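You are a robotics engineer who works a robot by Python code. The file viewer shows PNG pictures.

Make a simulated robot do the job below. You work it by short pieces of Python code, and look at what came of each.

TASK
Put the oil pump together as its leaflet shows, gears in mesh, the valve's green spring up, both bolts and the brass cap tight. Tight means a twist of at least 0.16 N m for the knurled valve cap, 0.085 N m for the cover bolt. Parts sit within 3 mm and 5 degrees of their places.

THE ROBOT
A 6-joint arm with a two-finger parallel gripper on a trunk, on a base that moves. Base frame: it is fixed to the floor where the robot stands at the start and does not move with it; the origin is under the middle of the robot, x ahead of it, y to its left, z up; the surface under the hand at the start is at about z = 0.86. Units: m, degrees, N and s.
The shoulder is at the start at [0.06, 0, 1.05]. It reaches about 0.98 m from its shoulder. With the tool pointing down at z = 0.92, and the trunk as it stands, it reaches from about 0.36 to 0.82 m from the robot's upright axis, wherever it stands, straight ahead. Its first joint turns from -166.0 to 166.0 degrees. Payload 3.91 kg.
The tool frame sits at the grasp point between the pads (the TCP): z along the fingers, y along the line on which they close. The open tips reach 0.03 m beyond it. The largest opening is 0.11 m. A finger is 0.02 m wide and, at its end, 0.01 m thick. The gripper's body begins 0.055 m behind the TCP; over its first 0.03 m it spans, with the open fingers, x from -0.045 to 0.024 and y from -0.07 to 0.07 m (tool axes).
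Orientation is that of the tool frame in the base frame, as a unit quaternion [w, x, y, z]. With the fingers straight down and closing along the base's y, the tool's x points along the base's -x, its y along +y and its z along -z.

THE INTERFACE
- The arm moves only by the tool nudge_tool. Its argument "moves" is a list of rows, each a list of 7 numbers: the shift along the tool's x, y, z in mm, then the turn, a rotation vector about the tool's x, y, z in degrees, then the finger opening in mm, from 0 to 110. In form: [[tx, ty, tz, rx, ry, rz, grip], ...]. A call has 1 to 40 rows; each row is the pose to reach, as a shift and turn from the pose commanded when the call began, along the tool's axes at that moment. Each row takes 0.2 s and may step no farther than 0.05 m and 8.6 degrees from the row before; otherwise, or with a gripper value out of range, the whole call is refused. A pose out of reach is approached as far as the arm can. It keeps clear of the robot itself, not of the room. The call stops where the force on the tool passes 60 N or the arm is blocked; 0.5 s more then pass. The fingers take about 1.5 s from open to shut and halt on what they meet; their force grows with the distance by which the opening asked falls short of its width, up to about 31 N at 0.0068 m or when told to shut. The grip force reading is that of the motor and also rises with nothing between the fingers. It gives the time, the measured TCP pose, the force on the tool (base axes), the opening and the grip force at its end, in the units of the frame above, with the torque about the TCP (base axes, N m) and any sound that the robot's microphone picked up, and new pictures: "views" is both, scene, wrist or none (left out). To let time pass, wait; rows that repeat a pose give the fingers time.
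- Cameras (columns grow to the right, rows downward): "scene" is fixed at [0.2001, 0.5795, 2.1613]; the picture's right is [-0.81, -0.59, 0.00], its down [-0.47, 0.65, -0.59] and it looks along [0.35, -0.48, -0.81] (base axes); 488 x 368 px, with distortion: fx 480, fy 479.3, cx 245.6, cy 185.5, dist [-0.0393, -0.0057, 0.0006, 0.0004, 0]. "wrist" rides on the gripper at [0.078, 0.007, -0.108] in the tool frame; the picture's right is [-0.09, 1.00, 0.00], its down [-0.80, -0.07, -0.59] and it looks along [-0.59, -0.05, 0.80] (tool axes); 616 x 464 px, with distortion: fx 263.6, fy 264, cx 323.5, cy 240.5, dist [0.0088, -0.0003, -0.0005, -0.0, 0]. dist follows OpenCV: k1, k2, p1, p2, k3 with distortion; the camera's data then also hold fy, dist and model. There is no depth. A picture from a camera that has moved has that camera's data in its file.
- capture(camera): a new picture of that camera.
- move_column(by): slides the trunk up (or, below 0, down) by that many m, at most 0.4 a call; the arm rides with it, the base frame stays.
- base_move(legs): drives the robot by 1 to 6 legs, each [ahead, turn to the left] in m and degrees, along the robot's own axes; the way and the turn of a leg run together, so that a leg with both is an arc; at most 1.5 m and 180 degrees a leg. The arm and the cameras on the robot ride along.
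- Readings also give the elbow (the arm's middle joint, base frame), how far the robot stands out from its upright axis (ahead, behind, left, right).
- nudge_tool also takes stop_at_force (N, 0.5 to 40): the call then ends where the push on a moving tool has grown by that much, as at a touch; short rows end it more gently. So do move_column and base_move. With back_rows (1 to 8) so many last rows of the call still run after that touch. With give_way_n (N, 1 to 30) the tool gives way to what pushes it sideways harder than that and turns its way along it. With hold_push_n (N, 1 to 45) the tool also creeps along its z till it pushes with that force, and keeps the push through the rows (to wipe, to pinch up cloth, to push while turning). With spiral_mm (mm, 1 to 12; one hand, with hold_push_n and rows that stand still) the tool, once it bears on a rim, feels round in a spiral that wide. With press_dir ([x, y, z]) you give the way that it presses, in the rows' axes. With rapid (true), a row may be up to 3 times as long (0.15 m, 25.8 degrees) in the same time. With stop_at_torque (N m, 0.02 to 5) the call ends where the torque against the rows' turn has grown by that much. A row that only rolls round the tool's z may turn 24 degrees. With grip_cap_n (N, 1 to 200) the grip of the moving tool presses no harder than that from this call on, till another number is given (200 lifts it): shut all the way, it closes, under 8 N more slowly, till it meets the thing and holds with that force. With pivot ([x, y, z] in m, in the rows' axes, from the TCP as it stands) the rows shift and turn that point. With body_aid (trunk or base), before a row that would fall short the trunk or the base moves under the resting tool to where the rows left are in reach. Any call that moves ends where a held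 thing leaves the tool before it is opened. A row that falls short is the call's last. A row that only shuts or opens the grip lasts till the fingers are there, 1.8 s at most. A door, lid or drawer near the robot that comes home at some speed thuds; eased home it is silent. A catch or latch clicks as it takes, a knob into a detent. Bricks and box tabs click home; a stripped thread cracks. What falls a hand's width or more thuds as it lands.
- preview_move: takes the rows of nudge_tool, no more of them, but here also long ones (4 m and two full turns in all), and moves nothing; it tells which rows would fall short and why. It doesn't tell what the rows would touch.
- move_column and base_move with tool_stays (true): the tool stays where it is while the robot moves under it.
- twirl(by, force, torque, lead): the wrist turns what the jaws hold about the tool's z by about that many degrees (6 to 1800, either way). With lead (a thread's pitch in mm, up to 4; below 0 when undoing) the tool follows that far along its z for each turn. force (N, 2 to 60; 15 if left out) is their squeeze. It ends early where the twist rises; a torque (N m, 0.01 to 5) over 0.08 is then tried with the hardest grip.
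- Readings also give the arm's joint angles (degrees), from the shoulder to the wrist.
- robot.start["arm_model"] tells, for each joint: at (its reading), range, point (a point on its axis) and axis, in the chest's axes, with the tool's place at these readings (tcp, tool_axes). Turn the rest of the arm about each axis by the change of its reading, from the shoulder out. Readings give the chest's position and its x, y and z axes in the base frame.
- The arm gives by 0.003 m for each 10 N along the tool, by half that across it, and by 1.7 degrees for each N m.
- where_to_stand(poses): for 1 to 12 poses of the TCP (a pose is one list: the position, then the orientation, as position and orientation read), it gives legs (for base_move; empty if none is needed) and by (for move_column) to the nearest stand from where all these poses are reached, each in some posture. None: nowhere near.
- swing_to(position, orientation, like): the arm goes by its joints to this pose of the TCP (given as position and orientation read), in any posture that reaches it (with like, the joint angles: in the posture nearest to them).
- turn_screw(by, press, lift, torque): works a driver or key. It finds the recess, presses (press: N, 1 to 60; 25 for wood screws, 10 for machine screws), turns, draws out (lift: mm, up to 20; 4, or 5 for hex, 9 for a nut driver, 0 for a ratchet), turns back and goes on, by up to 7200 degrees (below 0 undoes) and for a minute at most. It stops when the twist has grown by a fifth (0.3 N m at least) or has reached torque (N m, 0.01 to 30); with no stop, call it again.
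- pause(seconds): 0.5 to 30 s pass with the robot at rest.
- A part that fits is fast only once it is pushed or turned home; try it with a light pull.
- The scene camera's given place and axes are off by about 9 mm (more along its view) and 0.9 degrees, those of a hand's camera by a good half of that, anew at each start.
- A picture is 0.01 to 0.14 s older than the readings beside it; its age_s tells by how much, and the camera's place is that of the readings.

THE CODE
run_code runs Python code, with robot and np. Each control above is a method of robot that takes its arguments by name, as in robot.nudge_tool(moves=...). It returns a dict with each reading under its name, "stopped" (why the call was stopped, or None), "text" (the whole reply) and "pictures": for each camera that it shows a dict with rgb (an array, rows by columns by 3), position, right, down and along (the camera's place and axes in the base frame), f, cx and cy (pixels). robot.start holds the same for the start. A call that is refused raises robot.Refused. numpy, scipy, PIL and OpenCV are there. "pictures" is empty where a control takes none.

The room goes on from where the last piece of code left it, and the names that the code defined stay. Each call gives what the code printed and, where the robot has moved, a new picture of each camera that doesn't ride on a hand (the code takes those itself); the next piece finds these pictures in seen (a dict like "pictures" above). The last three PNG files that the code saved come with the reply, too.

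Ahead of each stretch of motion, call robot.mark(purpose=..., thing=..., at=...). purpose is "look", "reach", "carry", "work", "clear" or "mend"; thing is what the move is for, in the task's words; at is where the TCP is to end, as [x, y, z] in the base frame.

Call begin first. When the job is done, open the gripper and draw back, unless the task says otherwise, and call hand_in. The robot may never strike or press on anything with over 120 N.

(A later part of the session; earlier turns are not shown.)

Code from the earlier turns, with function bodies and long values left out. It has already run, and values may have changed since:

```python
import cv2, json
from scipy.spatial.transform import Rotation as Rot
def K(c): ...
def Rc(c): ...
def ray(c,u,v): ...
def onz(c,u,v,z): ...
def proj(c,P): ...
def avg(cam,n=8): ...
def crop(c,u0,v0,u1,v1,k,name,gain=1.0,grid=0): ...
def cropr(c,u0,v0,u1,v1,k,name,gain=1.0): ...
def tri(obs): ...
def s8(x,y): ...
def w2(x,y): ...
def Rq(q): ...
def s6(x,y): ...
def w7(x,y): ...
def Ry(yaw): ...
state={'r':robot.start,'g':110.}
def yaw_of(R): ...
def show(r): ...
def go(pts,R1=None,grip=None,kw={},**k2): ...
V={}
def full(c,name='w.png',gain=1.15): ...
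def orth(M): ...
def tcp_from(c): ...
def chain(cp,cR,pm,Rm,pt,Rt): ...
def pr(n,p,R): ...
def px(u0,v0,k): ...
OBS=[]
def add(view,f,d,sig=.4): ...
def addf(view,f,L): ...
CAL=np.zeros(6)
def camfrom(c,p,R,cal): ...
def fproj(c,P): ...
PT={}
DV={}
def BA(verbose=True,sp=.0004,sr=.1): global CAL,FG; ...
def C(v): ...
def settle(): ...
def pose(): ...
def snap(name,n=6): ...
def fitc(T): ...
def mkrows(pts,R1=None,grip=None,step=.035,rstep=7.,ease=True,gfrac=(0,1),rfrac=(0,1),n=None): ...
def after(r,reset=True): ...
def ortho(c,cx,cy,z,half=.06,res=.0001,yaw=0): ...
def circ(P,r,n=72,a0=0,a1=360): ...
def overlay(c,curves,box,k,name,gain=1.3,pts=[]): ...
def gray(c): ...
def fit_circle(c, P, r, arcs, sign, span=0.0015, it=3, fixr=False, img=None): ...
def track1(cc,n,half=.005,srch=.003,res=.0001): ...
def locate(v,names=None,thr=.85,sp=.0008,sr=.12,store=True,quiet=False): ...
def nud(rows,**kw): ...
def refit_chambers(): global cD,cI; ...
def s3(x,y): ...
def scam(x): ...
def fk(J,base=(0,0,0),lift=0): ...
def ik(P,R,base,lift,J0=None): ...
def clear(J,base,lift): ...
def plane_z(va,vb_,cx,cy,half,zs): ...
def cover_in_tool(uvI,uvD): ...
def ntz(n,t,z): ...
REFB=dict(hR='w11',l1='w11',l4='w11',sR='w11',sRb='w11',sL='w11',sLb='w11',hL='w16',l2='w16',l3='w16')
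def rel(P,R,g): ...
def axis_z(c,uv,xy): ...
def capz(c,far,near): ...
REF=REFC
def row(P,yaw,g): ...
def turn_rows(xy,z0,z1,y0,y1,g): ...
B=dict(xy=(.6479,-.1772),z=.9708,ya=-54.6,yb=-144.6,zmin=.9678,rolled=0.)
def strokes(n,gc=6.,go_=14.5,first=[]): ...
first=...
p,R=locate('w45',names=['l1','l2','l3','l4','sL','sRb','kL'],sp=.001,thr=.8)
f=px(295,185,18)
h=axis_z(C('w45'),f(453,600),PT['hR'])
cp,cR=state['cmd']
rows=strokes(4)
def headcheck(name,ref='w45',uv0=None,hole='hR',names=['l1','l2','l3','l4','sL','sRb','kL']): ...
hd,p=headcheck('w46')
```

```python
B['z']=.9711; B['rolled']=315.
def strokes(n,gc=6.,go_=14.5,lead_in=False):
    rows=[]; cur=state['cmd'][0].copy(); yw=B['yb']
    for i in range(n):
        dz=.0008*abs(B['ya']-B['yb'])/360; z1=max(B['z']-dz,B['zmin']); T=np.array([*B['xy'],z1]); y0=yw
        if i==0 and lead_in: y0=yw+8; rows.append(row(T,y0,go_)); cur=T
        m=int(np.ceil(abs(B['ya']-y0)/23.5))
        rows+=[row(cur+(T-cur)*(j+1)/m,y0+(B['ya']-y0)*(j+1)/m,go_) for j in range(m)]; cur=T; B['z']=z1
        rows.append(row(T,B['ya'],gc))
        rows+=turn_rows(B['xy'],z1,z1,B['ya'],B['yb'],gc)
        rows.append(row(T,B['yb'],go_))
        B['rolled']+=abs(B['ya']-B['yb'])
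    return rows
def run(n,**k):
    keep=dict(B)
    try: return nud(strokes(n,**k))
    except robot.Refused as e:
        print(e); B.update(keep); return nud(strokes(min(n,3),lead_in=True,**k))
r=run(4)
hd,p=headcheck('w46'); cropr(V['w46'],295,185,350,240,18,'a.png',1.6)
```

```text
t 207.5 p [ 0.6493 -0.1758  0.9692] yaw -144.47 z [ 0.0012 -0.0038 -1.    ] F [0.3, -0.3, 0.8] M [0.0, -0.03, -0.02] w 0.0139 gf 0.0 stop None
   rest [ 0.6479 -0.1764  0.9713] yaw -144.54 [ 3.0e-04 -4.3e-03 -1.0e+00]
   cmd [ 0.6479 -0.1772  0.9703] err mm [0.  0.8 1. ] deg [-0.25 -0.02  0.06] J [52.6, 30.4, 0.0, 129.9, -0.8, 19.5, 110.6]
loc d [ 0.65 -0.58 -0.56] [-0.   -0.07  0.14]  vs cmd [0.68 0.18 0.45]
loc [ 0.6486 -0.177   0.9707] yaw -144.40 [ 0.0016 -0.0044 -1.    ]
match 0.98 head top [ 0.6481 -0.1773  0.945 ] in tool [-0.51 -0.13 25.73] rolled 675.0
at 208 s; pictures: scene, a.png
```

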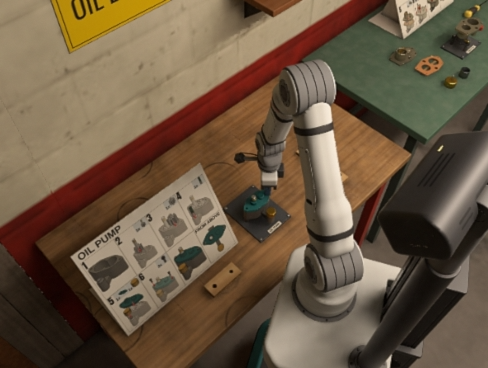

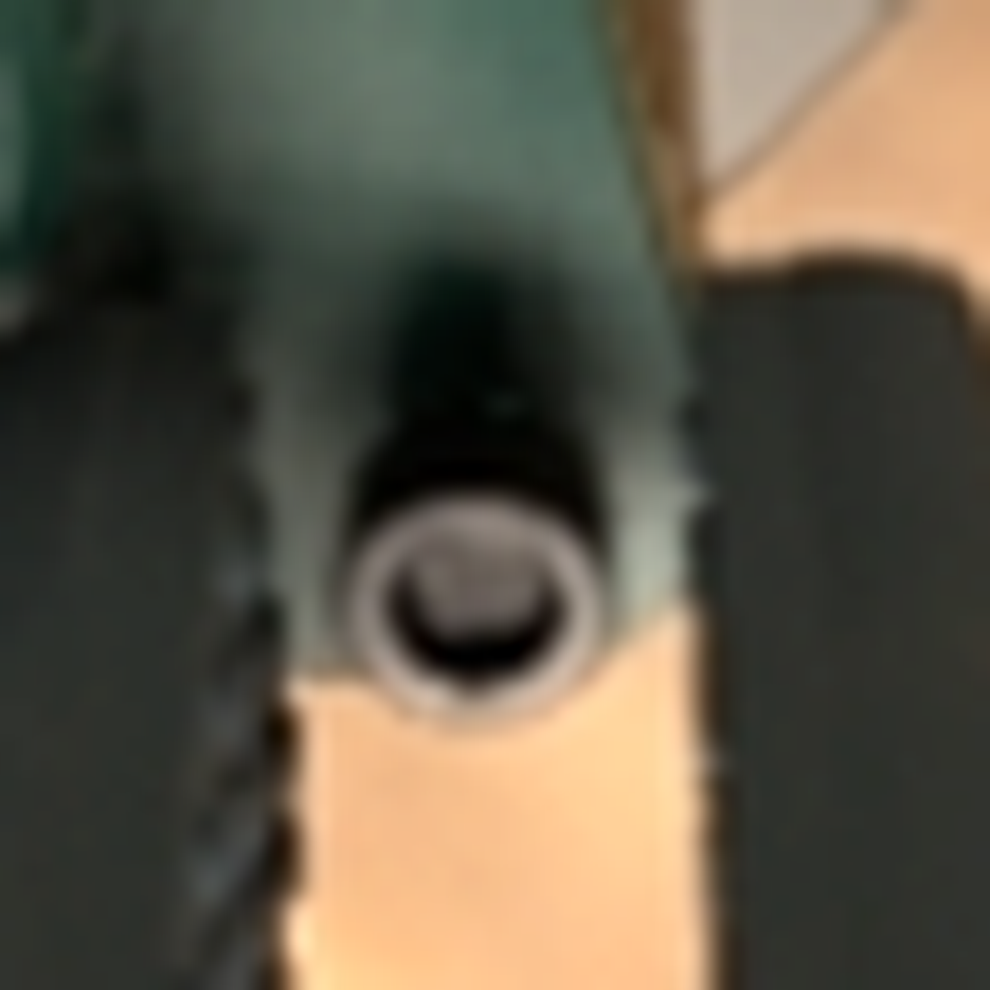

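```python
BR=dict(B)
b2=PT['bolt2'].copy(); b2[2]=.8906
robot.mark(purpose='reach',thing='second cover bolt',at=[b2[0],b2[1],.914])
cp,cR=state['cmd']
r=go([[cp[0],cp[1],.988],[cp[0]-.012,cp[1]-.02,1.0],[.53,-.37,.975],[b2[0],b2[1],.935]],Ry(-40),20,step=.03,rstep=8,gfrac=(.3,.9),rfrac=(.1,1))
c=snap('w47'); full(c); cropr(c,295,170,350,225,18,'a.png',1.5)
```

```text
t 212.0 p [ 0.5062 -0.408   0.9357] yaw -39.73 z [ 0.0031 -0.0032 -1.    ] F [-0.2, 0.4, 0.2] M [-0.02, 0.03, -0.02] w 0.0199 gf 0.1 stop None
   rest [ 0.5075 -0.4073  0.9366] yaw -39.59 [ 0.0017 -0.0017 -1.    ]
   cmd [ 0.5066 -0.4064  0.935 ] err mm [ 0.8 -0.8  1.6] deg [-0.1  -0.09  0.41] J [86.2, 42.0, 0.0, 112.0, 0.2, 25.8, -28.7]
at 212 s; pictures: scene, w.png, a.png
```

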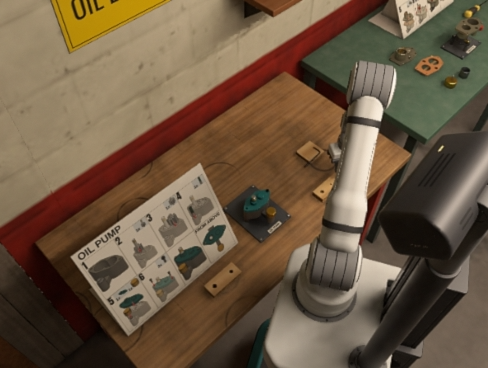

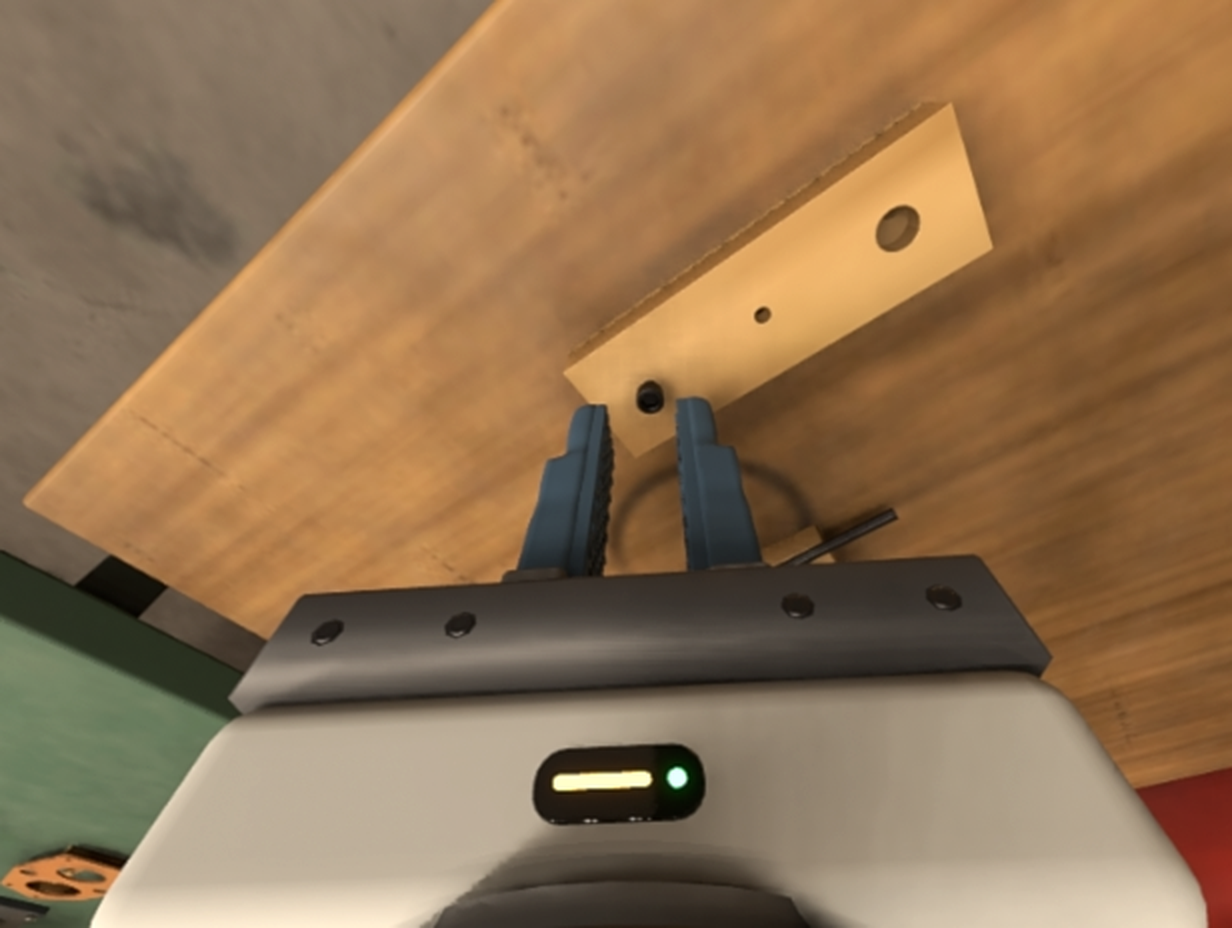

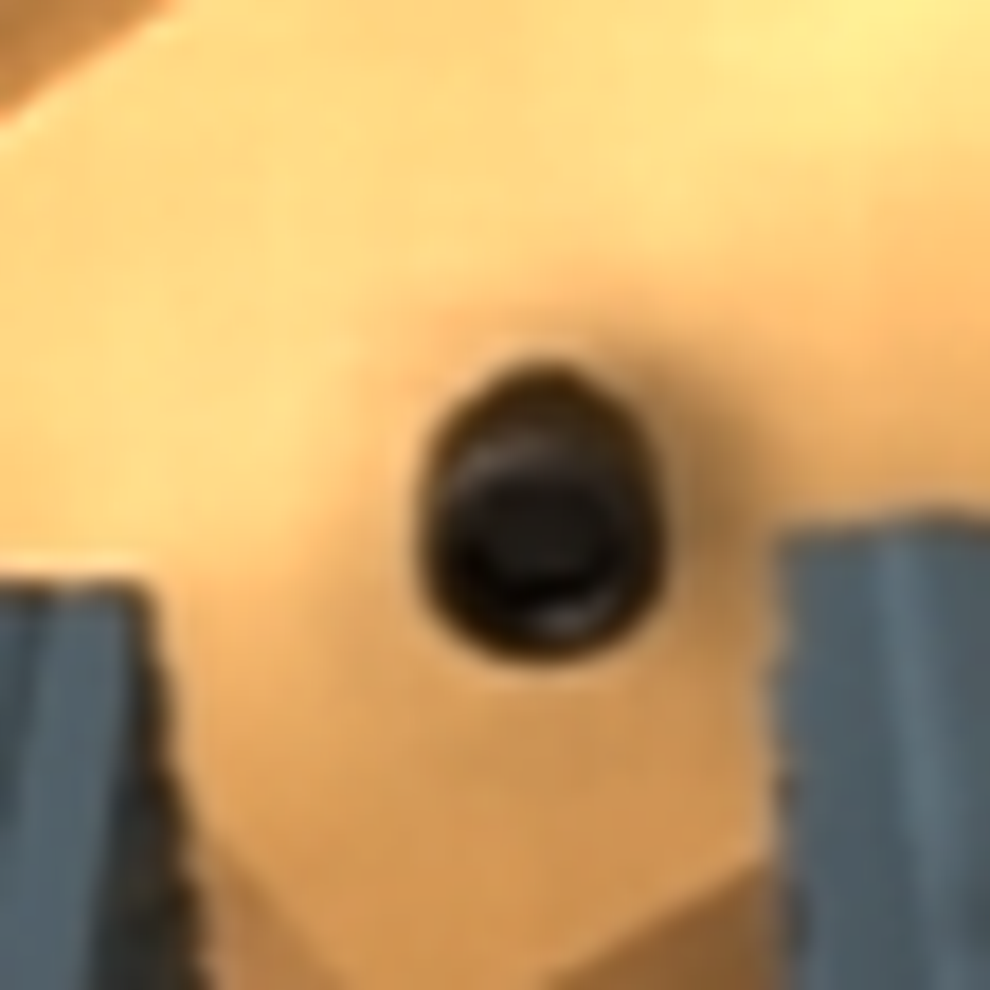

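```python
add('w47',px(295,170,18),dict(bolt2=(543,553)),.3); add('w47',px(0,0,2),dict(r2=(951,102),r3=(993,247)),.6)
OBS[:]=[o for o in OBS if not(o[0]=='w0' and o[1]=='bolt2')]
BA(False,sp=.0008,sr=.12)
p=V['w47']['p']+DV['w47'][:3]; b2=PT['bolt2'].copy(); print(p,b2,p-state['cmd'][0])
r=go([[b2[0]-.0002,b2[1]+.0003,.9138]],Ry(-40),16,step=.008)
c=snap('w48'); cropr(c,295,185,350,240,18,'a.png',1.8); full(c)
```

```text
cal mm [ 7.87  1.65 -7.14] +- [0.27 0.17 1.06] deg [-0.01  0.21 -0.21] +- [0.04 0.06 0.06] fg [ 9.52  0.87 30.27] cost 95.76068251395387 933
big [('w2', 'sL', [1.1, -0.2]), ('w2', 'f1-1', [1.1, -0.5]), ('w2', 'f-1-1', [0.8, -1.0])]
[ 0.50672995 -0.40827269  0.93649562] [ 0.5070163  -0.40567071  0.89093401] [ 0.00011478 -0.00182298  0.00149562]
t 213.5 p [ 0.5067 -0.4052  0.9146] yaw -39.73 z [ 0.0031 -0.0032 -1.    ] F [0.1, -0.4, 0.3] M [-0.01, -0.01, 0.03] w 0.0163 gf 0.0 stop None
   rest [ 0.5059 -0.4054  0.9131] yaw -39.53 [ 0.002 -0.001 -1.   ]
   cmd [ 0.5068 -0.4054  0.9138] err mm [-0.9 -0.1 -0.7] deg [-0.06 -0.11  0.47] J [86.1, 44.7, 0.0, 112.0, 0.2, 23.2, -28.6]
at 213 s; pictures: scene, a.png, w.png
```

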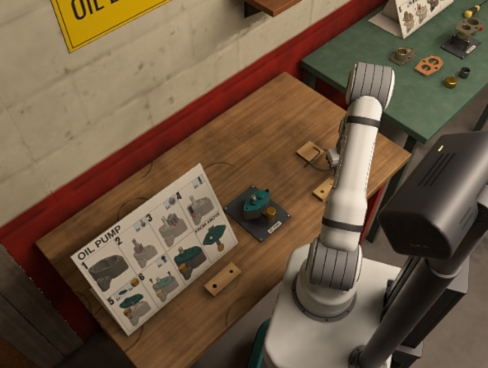

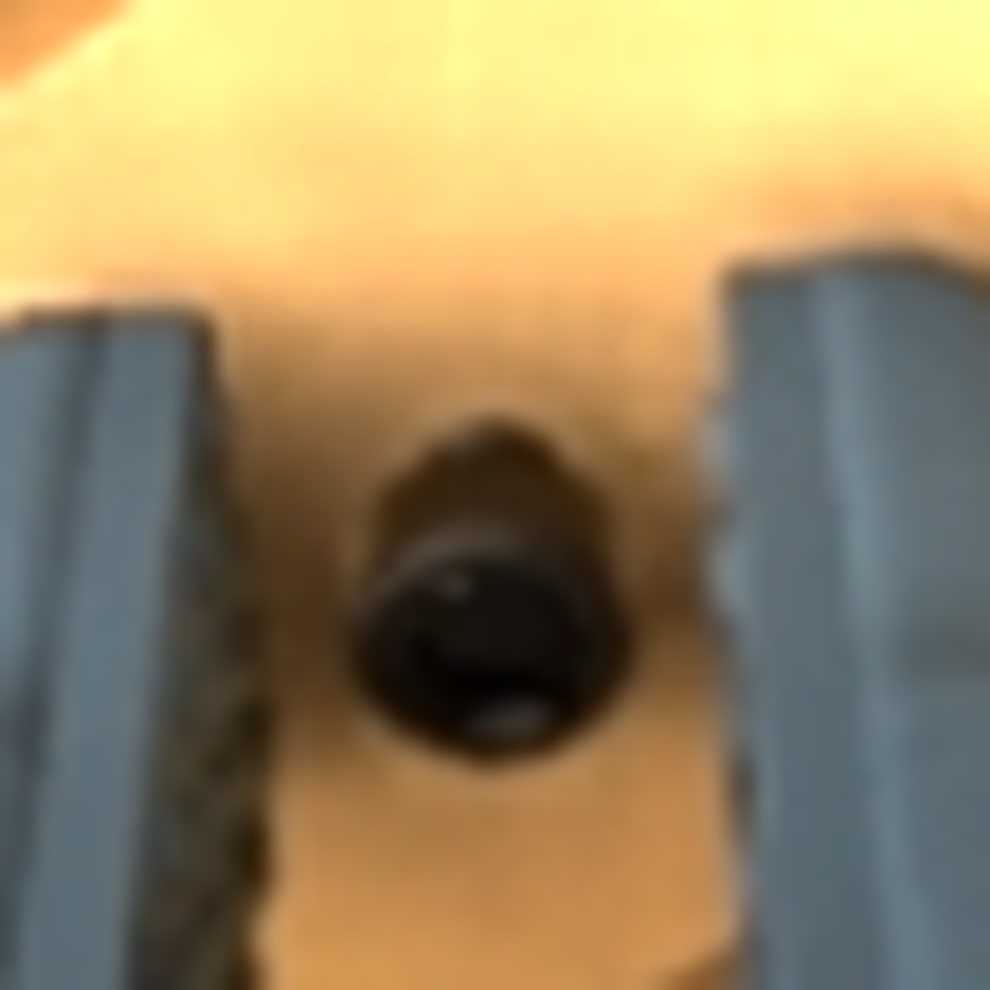

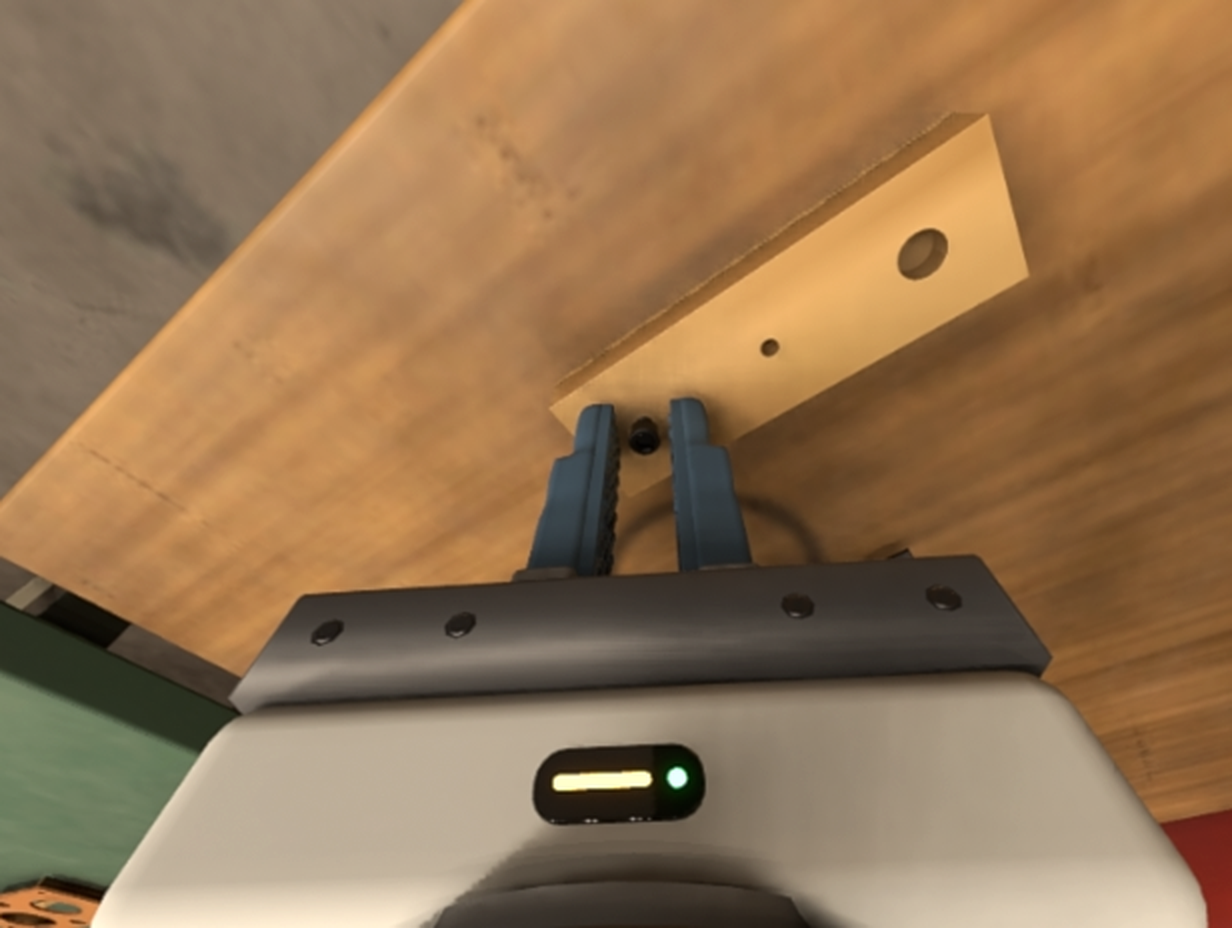

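```python
r=nud([[-.6,.1,0,0,0,0,13],[-.6,.1,0,0,0,0,0]])
c=snap('w49'); cropr(c,295,185,350,240,18,'b.png',2.2)
if .008<r['gripper_width']<.0105:
    tL=(PT['kL']+PT['hL'])/2
    robot.mark(purpose='carry',thing='second cover bolt',at=[tL[0],tL[1],.972])
    cp,cR=state['cmd']
    r=go([[cp[0],cp[1],.938],[cp[0]+.005,cp[1]+.01,.968],[.585,-.21,1.015],[.64,-.095,1.02],[tL[0]-.002,tL[1],1.006],[tL[0],tL[1],.994]],Ry(80.4),0,step=.03,rstep=8,rfrac=(.06,.92))
    c=snap('w50'); full(c)
    REF=dict(REFB); REF.update(l1='w35',l4='w35',sR='w35',sRb='w35',sLb='w35')
    p,R=locate('w50',names=['l1','l2','l3','l4','sL','sLb','sR','sRb'],sp=.001); cropr(c,290,150,355,240,13,'a.png',1.8)
```

```text
t 214.2 p [ 0.507  -0.4054  0.9146] yaw -39.73 z [ 0.0038 -0.0014 -1.    ] F [-0.1, 1.5, 0.2] M [0.06, 0.07, -0.02] w 0.0088 gf 31.3 stop None
   rest [ 0.5063 -0.4056  0.9132] yaw -39.54 [ 0.0013  0.001  -1.    ]
   cmd [ 0.5073 -0.4057  0.9138] err mm [-1.1  0.  -0.6] deg [ 0.05 -0.07  0.46] J [86.1, 44.7, 0.0, 111.8, 0.3, 23.4, -28.6]
t 219.4 p [ 0.6613 -0.0859  0.9939] yaw 80.34 z [ 0.0039 -0.0046 -1.    ] F [0.0, -0.2, -0.2] M [0.02, 0.02, 0.03] w 0.0088 gf 31.5 stop None
   rest [ 0.6619 -0.0872  0.9935] yaw 80.44 [ 0.0041 -0.0047 -1.    ]
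   cmd [ 0.6631 -0.0881  0.994 ] err mm [-1.2  0.8 -0.5] deg [-0.27 -0.23  0.04] J [39.7, 24.6, 0.0, 135.2, -0.3, 19.8, -101.7]
[('l1', 0.99, [-0.1, 0.1]), ('l4', 1.0, [0.0, 0.1]), ('sL', 0.9, [0.2, 0.1]), ('sLb', 0.93, [0.2, -0.1]), ('sRb', 0.92, [-0.2, -0.1])]
loc d [ 0.06 -0.04  1.39] [-0.03  0.01 -0.07]  vs cmd [-1.14  0.8   0.88]
loc [ 0.662  -0.0873  0.9949] yaw 80.37 [ 0.0039 -0.0052 -1.    ]
at 219 s; pictures: scene, b.png, w.png, a.png
```

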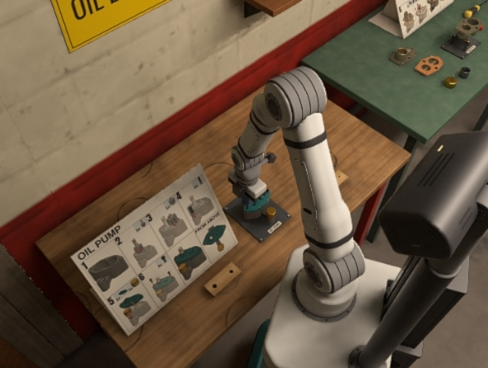

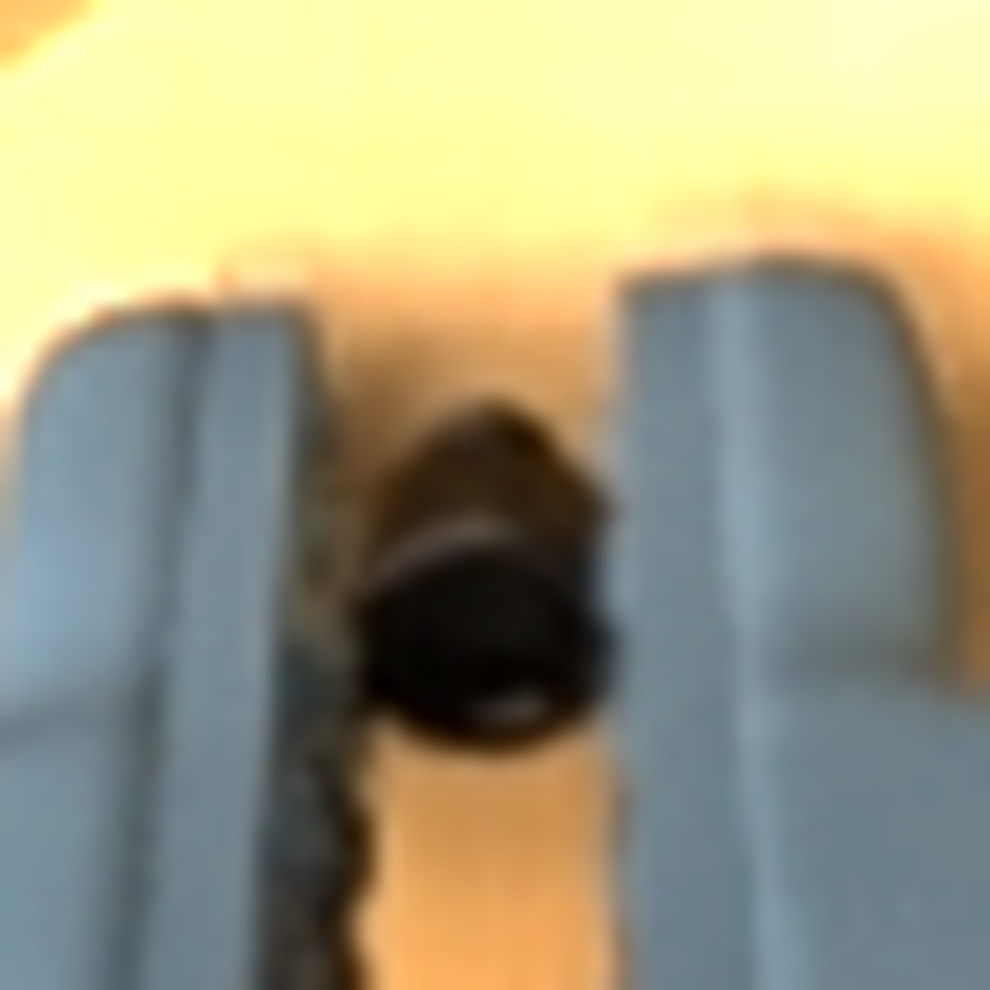

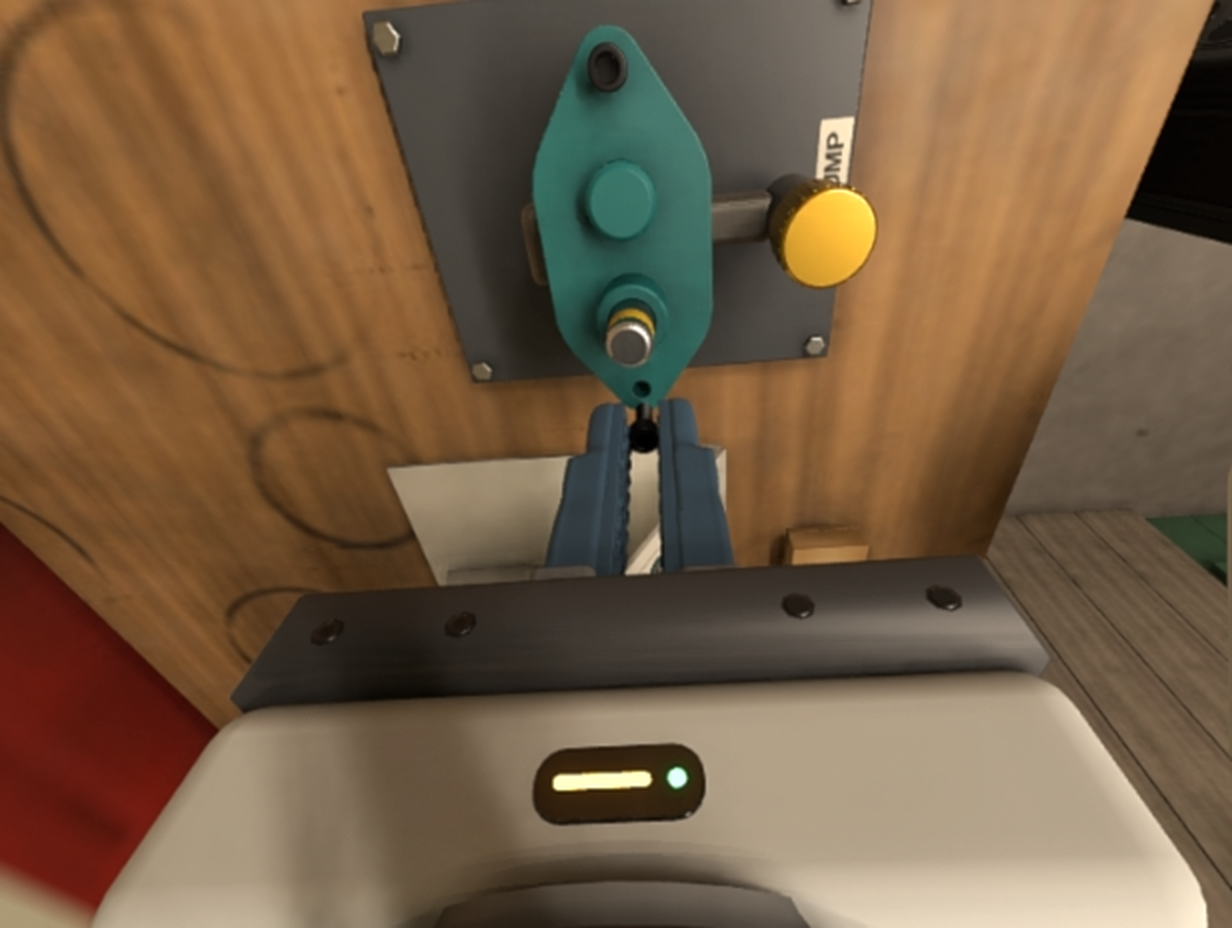

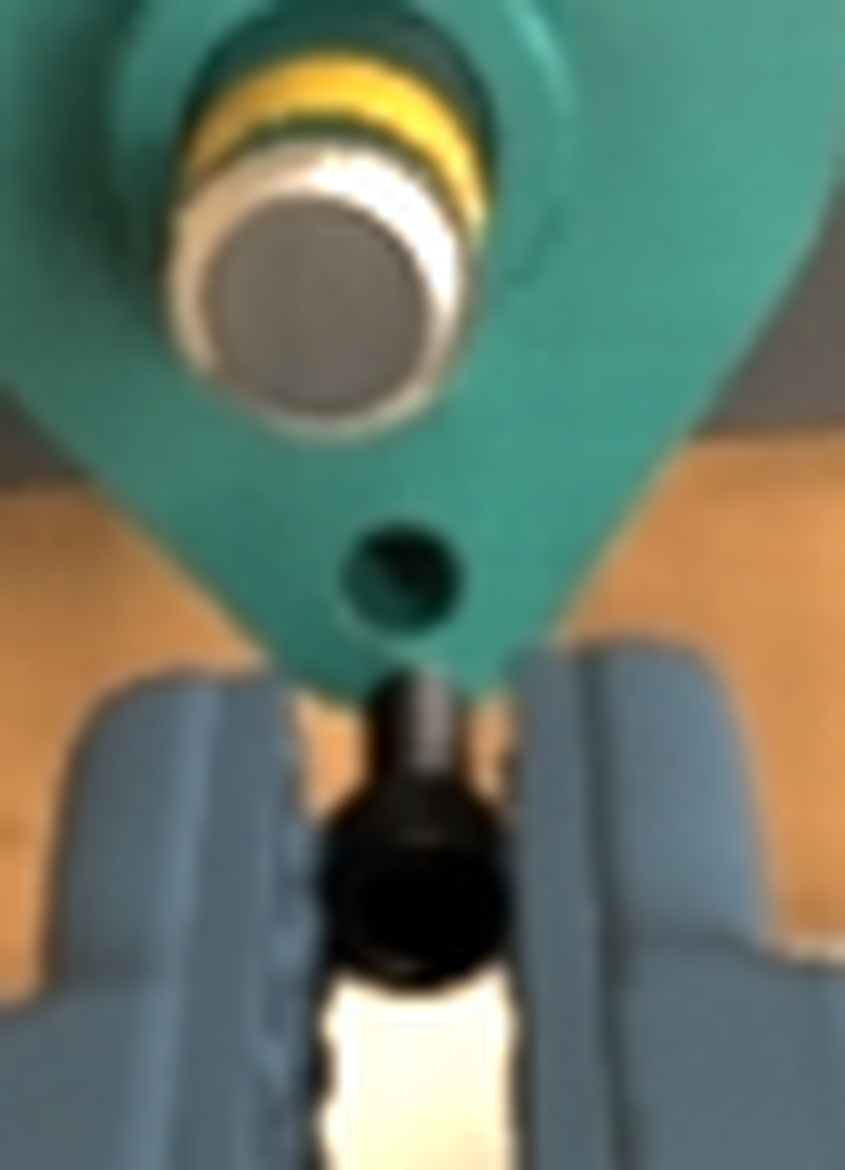

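```python
c0=camfrom(V['w50'],np.zeros(3),np.eye(3),CAL); f=px(290,150,13)
for z in (.042,.043,.044): print(z,(onz(c0,*f(418,668),z)*1e3).round(2),(onz(c0,*f(365,720),z)*1e3).round(2),(onz(c0,*f(470,720),z)*1e3).round(2))
for z in (.023,.024): print('head far edge',(onz(c0,*f(415,994),z)*1e3).round(2))
kL2=onz(C('w50'),*f(402,579),PT['kL'][2]); print('hole now',kL2,'before',PT['kL'],PT['hL'])
tipT=np.array([-.0001,.0002,.0428])
tip=p+R@tipT; print(tip)
tgt=(kL2+PT['hL'])/2
cp,cR=state['cmd']; x,y=cp[0]+(tgt[0]-tip[0])*.4,cp[1]+(tgt[1]-tip[1])*.5
r=go([[x,y,.9818]],None,0,step=.006)
c=snap('w51'); REF.update(l1='w50',l4='w50',sL='w50',sLb='w50',sRb='w50')
p,R=locate('w51',names=['l1','l4','sL','sLb','sRb'],sp=.001)
tip=p+R@tipT; print('tip',tip,'target',tgt)
overlay(C('w51'),[circ(kL2,.0033),circ(tip,.0025)],(302,185,342,230),24,'a.png',2.0)
```

```text
0.042 [ 2.94  0.4  42.  ] [ 0.18 -2.6  42.  ] [-0.28  2.81 42.  ]
0.043 [ 2.41  0.34 43.  ] [-0.36 -2.67 43.  ] [-0.83  2.77 43.  ]
0.044 [ 1.89  0.29 44.  ] [-0.9  -2.75 44.  ] [-1.37  2.73 44.  ]
head far edge [-4.48 -0.31 23.  ]
head far edge [-5.13 -0.37 24.  ]
hole now [ 0.66296548 -0.0879722   0.93723152] before [ 0.66318323 -0.08776033  0.93723152] [ 0.66305972 -0.08837574  0.9278306 ]
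[ 0.66196701 -0.08736     0.95207576]
t 220.3 p [ 0.6602 -0.0875  0.9822] yaw 80.34 z [ 0.0039 -0.0046 -1.    ] F [0.5, 0.4, 1.3] M [-0.02, 0.0, 0.01] w 0.0088 gf 31.6 stop None
   rest [ 0.6639 -0.0894  0.9826] yaw 80.34 [ 0.0069 -0.0074 -0.9999]
   cmd [ 0.6635 -0.0885  0.9818] err mm [ 0.3 -0.9  0.8] deg [-0.42 -0.39 -0.06] J [40.0, 26.4, 0.0, 135.2, -0.4, 18.0, -101.9]
[('l1', 1.0, [-0.1, 0.2]), ('l4', 1.0, [0.0, -0.0]), ('sL', 0.97, [0.3, 0.1]), ('sLb', 0.98, [0.1, -0.1]), ('sRb', 0.98, [-0.1, -0.0])]
loc d [-2.28  0.6   0.55] [ 0.01  0.05 -0.02]  vs cmd [-1.97 -0.28  1.4 ]
loc [ 0.6616 -0.0888  0.9832] yaw 80.32 [ 0.0059 -0.0072 -1.    ]
tip [ 0.66164266 -0.08892684  0.94039603] target [ 0.6630126  -0.08817397  0.93253106]
at 220 s; pictures: scene, a.png
```

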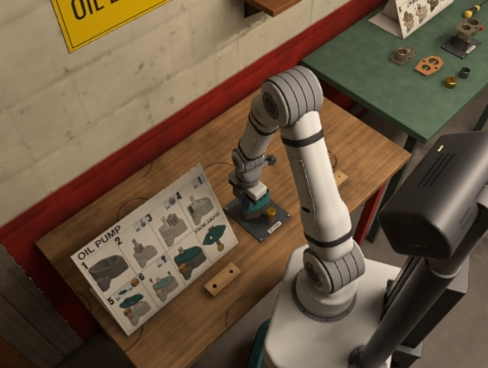

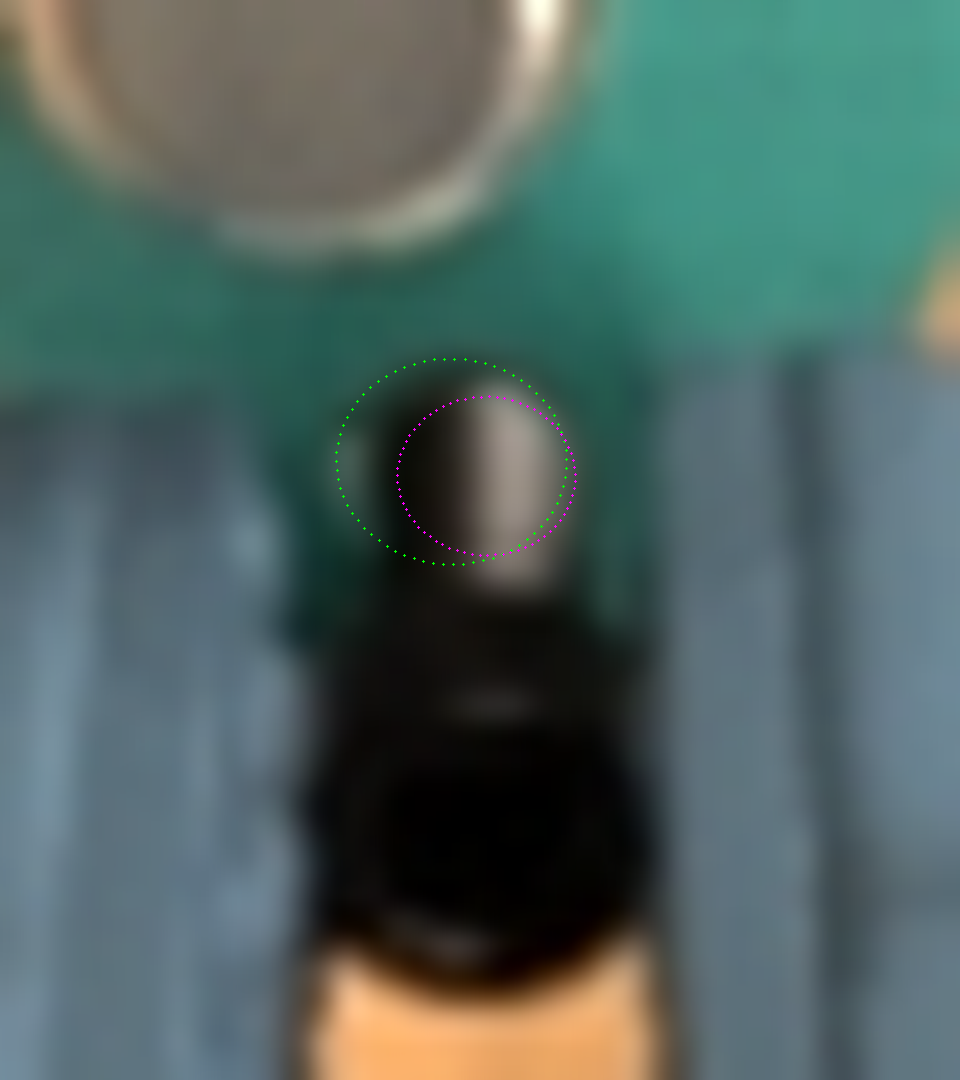

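```python
x,y=x+.0012,y+.0008
rows=[]
for i,z in enumerate([.9812,.9802,.979,.9775,.976,.9745,.973,.9715,.9703,.9691,.9679,.9667]): rows+=mkrows([[x,y,z]],None,0,n=1)
r=nud(rows,stop_at_force=3.5)
c=snap('w52'); p,R=locate('w52',names=['l1','l4','sL','sLb','sRb'],sp=.001)
tip=p+R@tipT; print('tip',tip,'target',tgt)
overlay(C('w52'),[circ(kL2,.0033),circ(p+R@[-.0001,0,.0235],.0046)],(302,185,342,230),24,'a.png',2.0)
```

```text
t 222.9 p [ 0.6629 -0.0867  0.9692] yaw 80.34 z [ 0.0039 -0.0046 -1.    ] F [-0.8, -0.4, 1.0] M [0.01, 0.09, 0.0] w 0.0088 gf 30.6 stop stopped in row 11: the force on the tool changed by as much as was asked; the commanded pose now lies on the row's line, as far along as the tool got
   rest [ 0.6636 -0.0882  0.971 ] yaw 80.38 [ 0.004  -0.0047 -1.    ]
    ["stopped in row 11: the force on the tool changed by as much as was asked; the commanded pose now lies on the row's line, as far along as the tool got"]
   cmd [ 0.6647 -0.0877  0.9701] err mm [-1.1 -0.6  0.9] deg [-0.27 -0.23 -0.02] J [39.8, 28.5, 0.0, 134.9, -0.4, 16.4, -101.7]
[('l1', 1.0, [-0.1, 0.0]), ('l4', 1.0, [-0.1, 0.0]), ('sL', 0.97, [0.1, 0.1]), ('sLb', 0.97, [0.2, -0.2]), ('sRb', 0.98, [-0.1, -0.1])]
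loc d [-0.27 -0.13 -0.14] [-0.01  0.03 -0.03]  vs cmd [-1.42 -0.7   0.75]
loc [ 0.6633 -0.0884  0.9708] yaw 80.34 [ 0.0034 -0.0049 -1.    ]
tip [ 0.66328587 -0.08845543  0.92804517] target [ 0.6630126  -0.08817397  0.93253106]
at 223 s; pictures: scene, a.png
```

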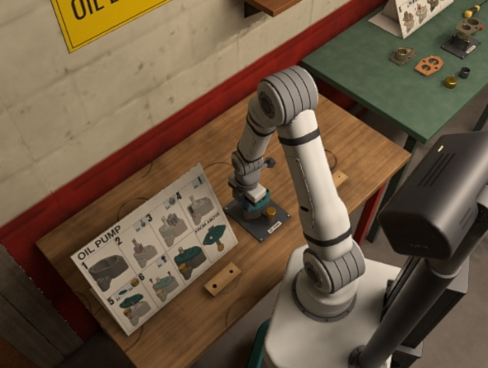

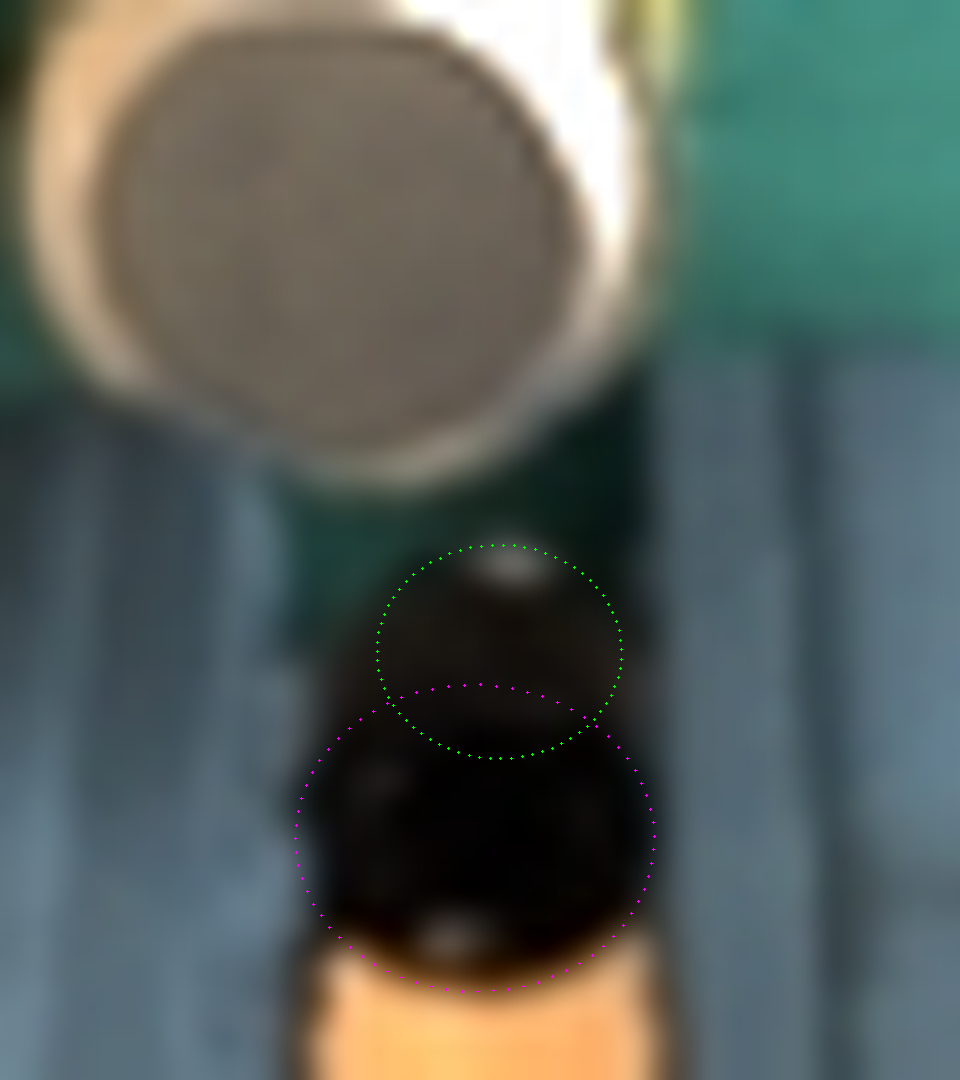

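```python
state['cmd']=(np.array([.6633,-.0884,.9712]),state['cmd'][1])
B.clear(); B.update(xy=(.6631,-.0884),z=.9710,ya=122.4,yb=38.4,zmin=.9688,rolled=42.)
def strokes(n,gc=6.,go_=14.,lead_in=False,cur=None):
    rows=[]; cur=state['cmd'][0].copy() if cur is None else cur; yw=B['yb']
    for i in range(n):
        dz=.001*abs(B['ya']-B['yb'])/360; z1=max(B['z']-dz,B['zmin']); T=np.array([*B['xy'],z1]); y0=yw
        if i==0 and lead_in: y0=yw+8; rows.append(row(T,y0,go_)); cur=T
        m=int(np.ceil(abs(B['ya']-y0)/23.5))
        rows+=[row(cur+(T-cur)*(j+1)/m,y0+(B['ya']-y0)*(j+1)/m,go_) for j in range(m)]; cur=T; B['z']=z1
        rows.append(row(T,B['ya'],gc))
        rows+=turn_rows(B['xy'],z1,z1,B['ya'],B['yb'],gc)
        rows.append(row(T,B['yb'],go_))
        B['rolled']+=abs(B['ya']-B['yb'])
    return rows
robot.mark(purpose='work',thing='second cover bolt',at=[.6631,-.0884,.969])
T=np.array([*B['xy'],B['z']])
rows=[row(T,72.4,0)]+turn_rows(B['xy'],B['z'],B['z'],72.4,B['yb'],0)+[row(T,B['yb'],14)]
rows+=strokes(3,cur=T)
r=nud(rows)
c=snap('w53'); full(c); cropr(c,295,185,350,240,18,'a.png',2.0)
p,R=locate('w53',names=['l1','l4','sL','sLb','sRb','sR','l2','l3'],sp=.001,thr=.8)
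```

```text
t 232.4 p [ 0.6647 -0.0859  0.9693] yaw 38.28 z [-0.0012 -0.0025 -1.    ] F [-0.3, -0.5, 0.5] M [-0.03, -0.01, 0.0] w 0.0141 gf 0.1 stop None
   rest [ 0.6632 -0.0873  0.9696] yaw 38.44 [-0.0031 -0.0044 -1.    ]
   cmd [ 0.6631 -0.0884  0.9703] err mm [ 0.1  1.1 -0.7] deg [-0.25  0.18  0.04] J [39.6, 28.7, 0.0, 134.9, -0.6, 16.4, -59.3]
[('l4', 0.98, [-0.0, -0.2]), ('sL', 0.9, [0.1, -0.0]), ('sRb', 0.94, [0.1, -0.0]), ('l2', 0.99, [-0.1, 0.0]), ('l3', 0.97, [-0.1, 0.3])]
loc d [-0.19  0.11 -0.16] [ 0.03  0.03 -0.01]  vs cmd [-0.06  1.24 -0.9 ]
loc [ 0.663  -0.0872  0.9694] yaw 38.44 [-0.0037 -0.0039 -1.    ]
at 232 s; pictures: scene, w.png, a.png
```

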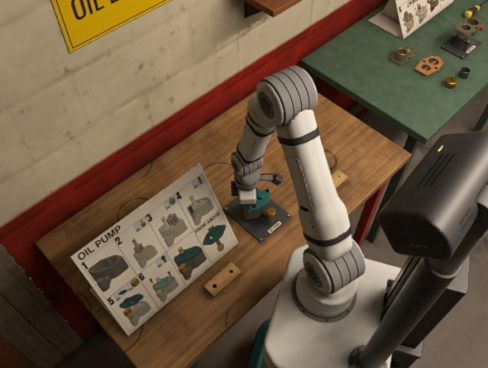

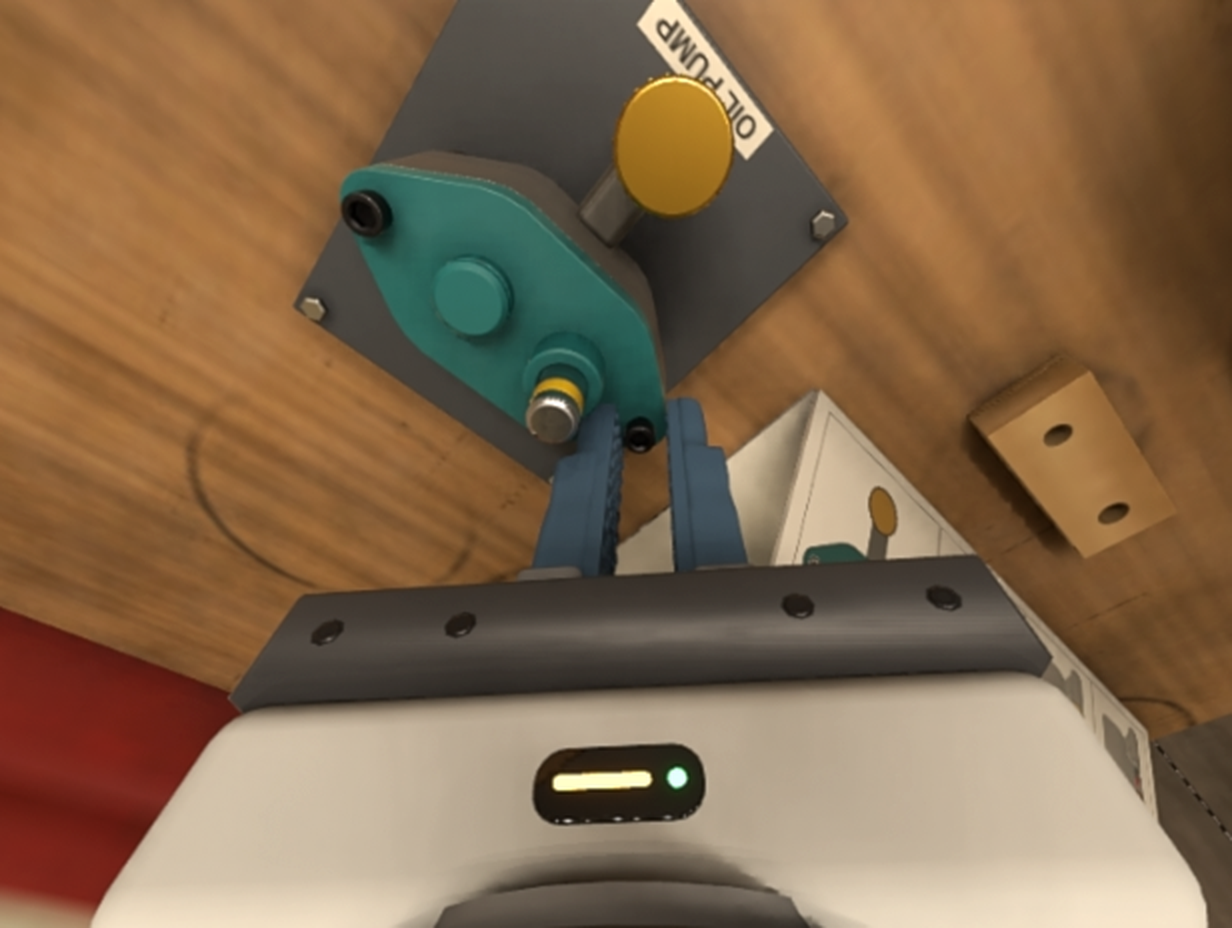

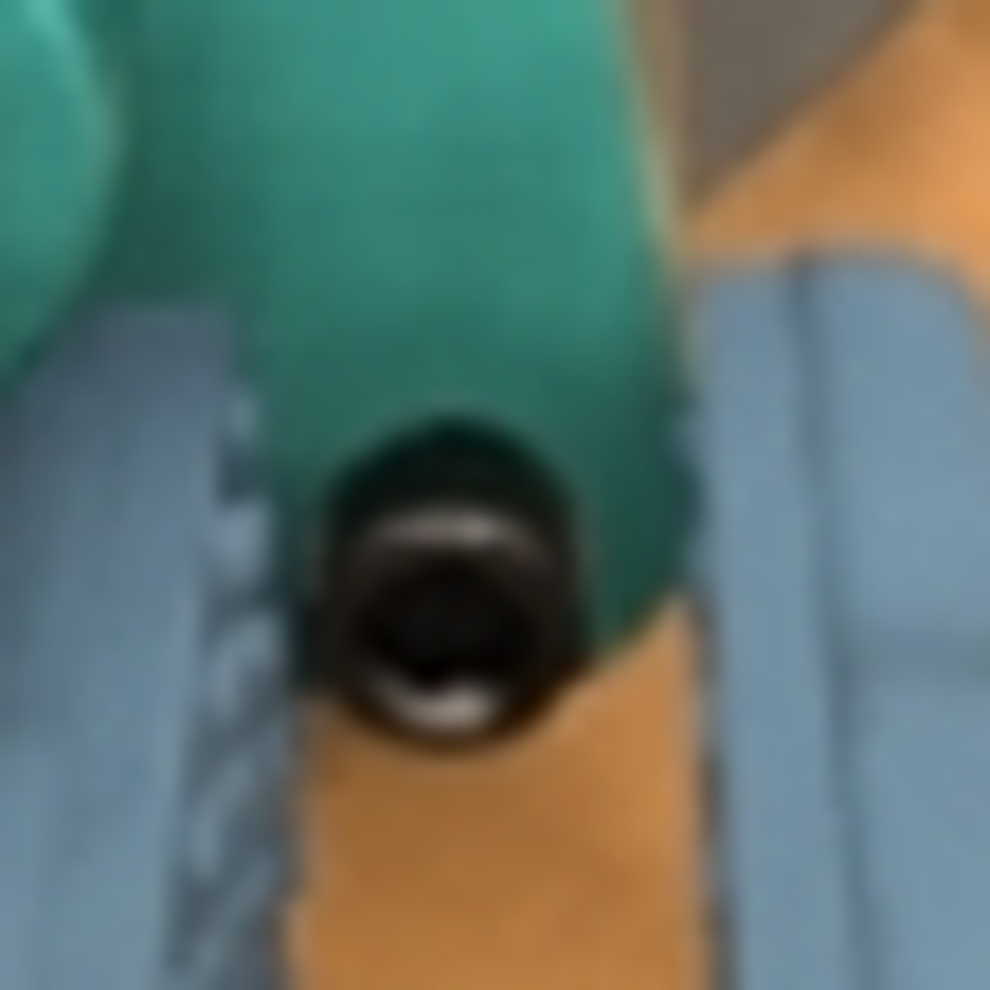

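```python
uvL=px(295,185,18)(448,632)
print(axis_z(C('w53'),uvL,PT['hL']))
NL=['l4','sL','sRb','l2','l3']; REF.update({n:'w53' for n in NL})
cp,cR=state['cmd']; state['cmd']=(cp+np.array([0,.0009,-.0007]),cR)
B['z']=.9700; B['zmin']=.9690
r=run(4)
hd,p=headcheck('w54','w53',uvL,'hL',NL)
if hd[2]>.9443:
    r=run(4)
    hd,p=headcheck('w55','w53',uvL,'hL',NL); cropr(V['w55'],295,185,350,240,18,'a.png',2.0)
```

```text
[ 0.66313823 -0.08850263  0.94703671]
t 243.9 p [ 0.662  -0.0892  0.9677] yaw 38.54 z [ 0.  0. -1.] F [-0.6, -0.3, 0.2] M [0.01, 0.02, -0.02] w 0.0136 gf 0.0 stop None
   rest [ 0.6643 -0.0912  0.969 ] yaw 38.48 [ 1.0e-04 -2.1e-03 -1.0e+00]
   cmd [ 0.6631 -0.0884  0.9691] err mm [ 1.2 -2.8 -0.1] deg [-0.12 -0.    0.08] J [40.1, 28.8, 0.0, 134.7, -0.1, 16.5, -60.5]
loc d [-0.88  0.86  0.06] [0.04 0.04 0.05]  vs cmd [ 0.36 -1.91 -0.04]
loc [ 0.6635 -0.0903  0.969 ] yaw 38.52 [-7.0e-04 -1.4e-03 -1.0e+00]
match 0.96 head top [ 0.6633 -0.0888  0.946 ] in tool [-0.88  1.31 23.03] rolled 630.0
t 255.4 p [ 0.6622 -0.0877  0.9689] yaw 38.43 z [ 0.0013 -0.0038 -1.    ] F [-0.3, 0.6, -0.7] M [0.0, -0.01, 0.0] w 0.0145 gf 0.1 stop None
   rest [ 0.663  -0.0893  0.9694] yaw 38.42 [ 0.0013 -0.0071 -1.    ]
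   cmd [ 0.6631 -0.0884  0.969 ] err mm [-0.1 -0.9  0.4] deg [-0.41 -0.08  0.02] J [39.8, 28.6, 0.0, 134.9, -0.7, 16.2, -59.5]
loc d [0.08 0.73 0.33] [ 0.04  0.02 -0.03]  vs cmd [ 0.   -0.14  0.77]
loc [ 0.6631 -0.0885  0.9698] yaw 38.39 [ 9.0e-04 -6.3e-03 -1.0e+00]
match 0.98 head top [ 0.6631 -0.0885  0.9452] in tool [-0.14  0.21 24.62] rolled 966.0
at 255 s; pictures: scene, a.png
```

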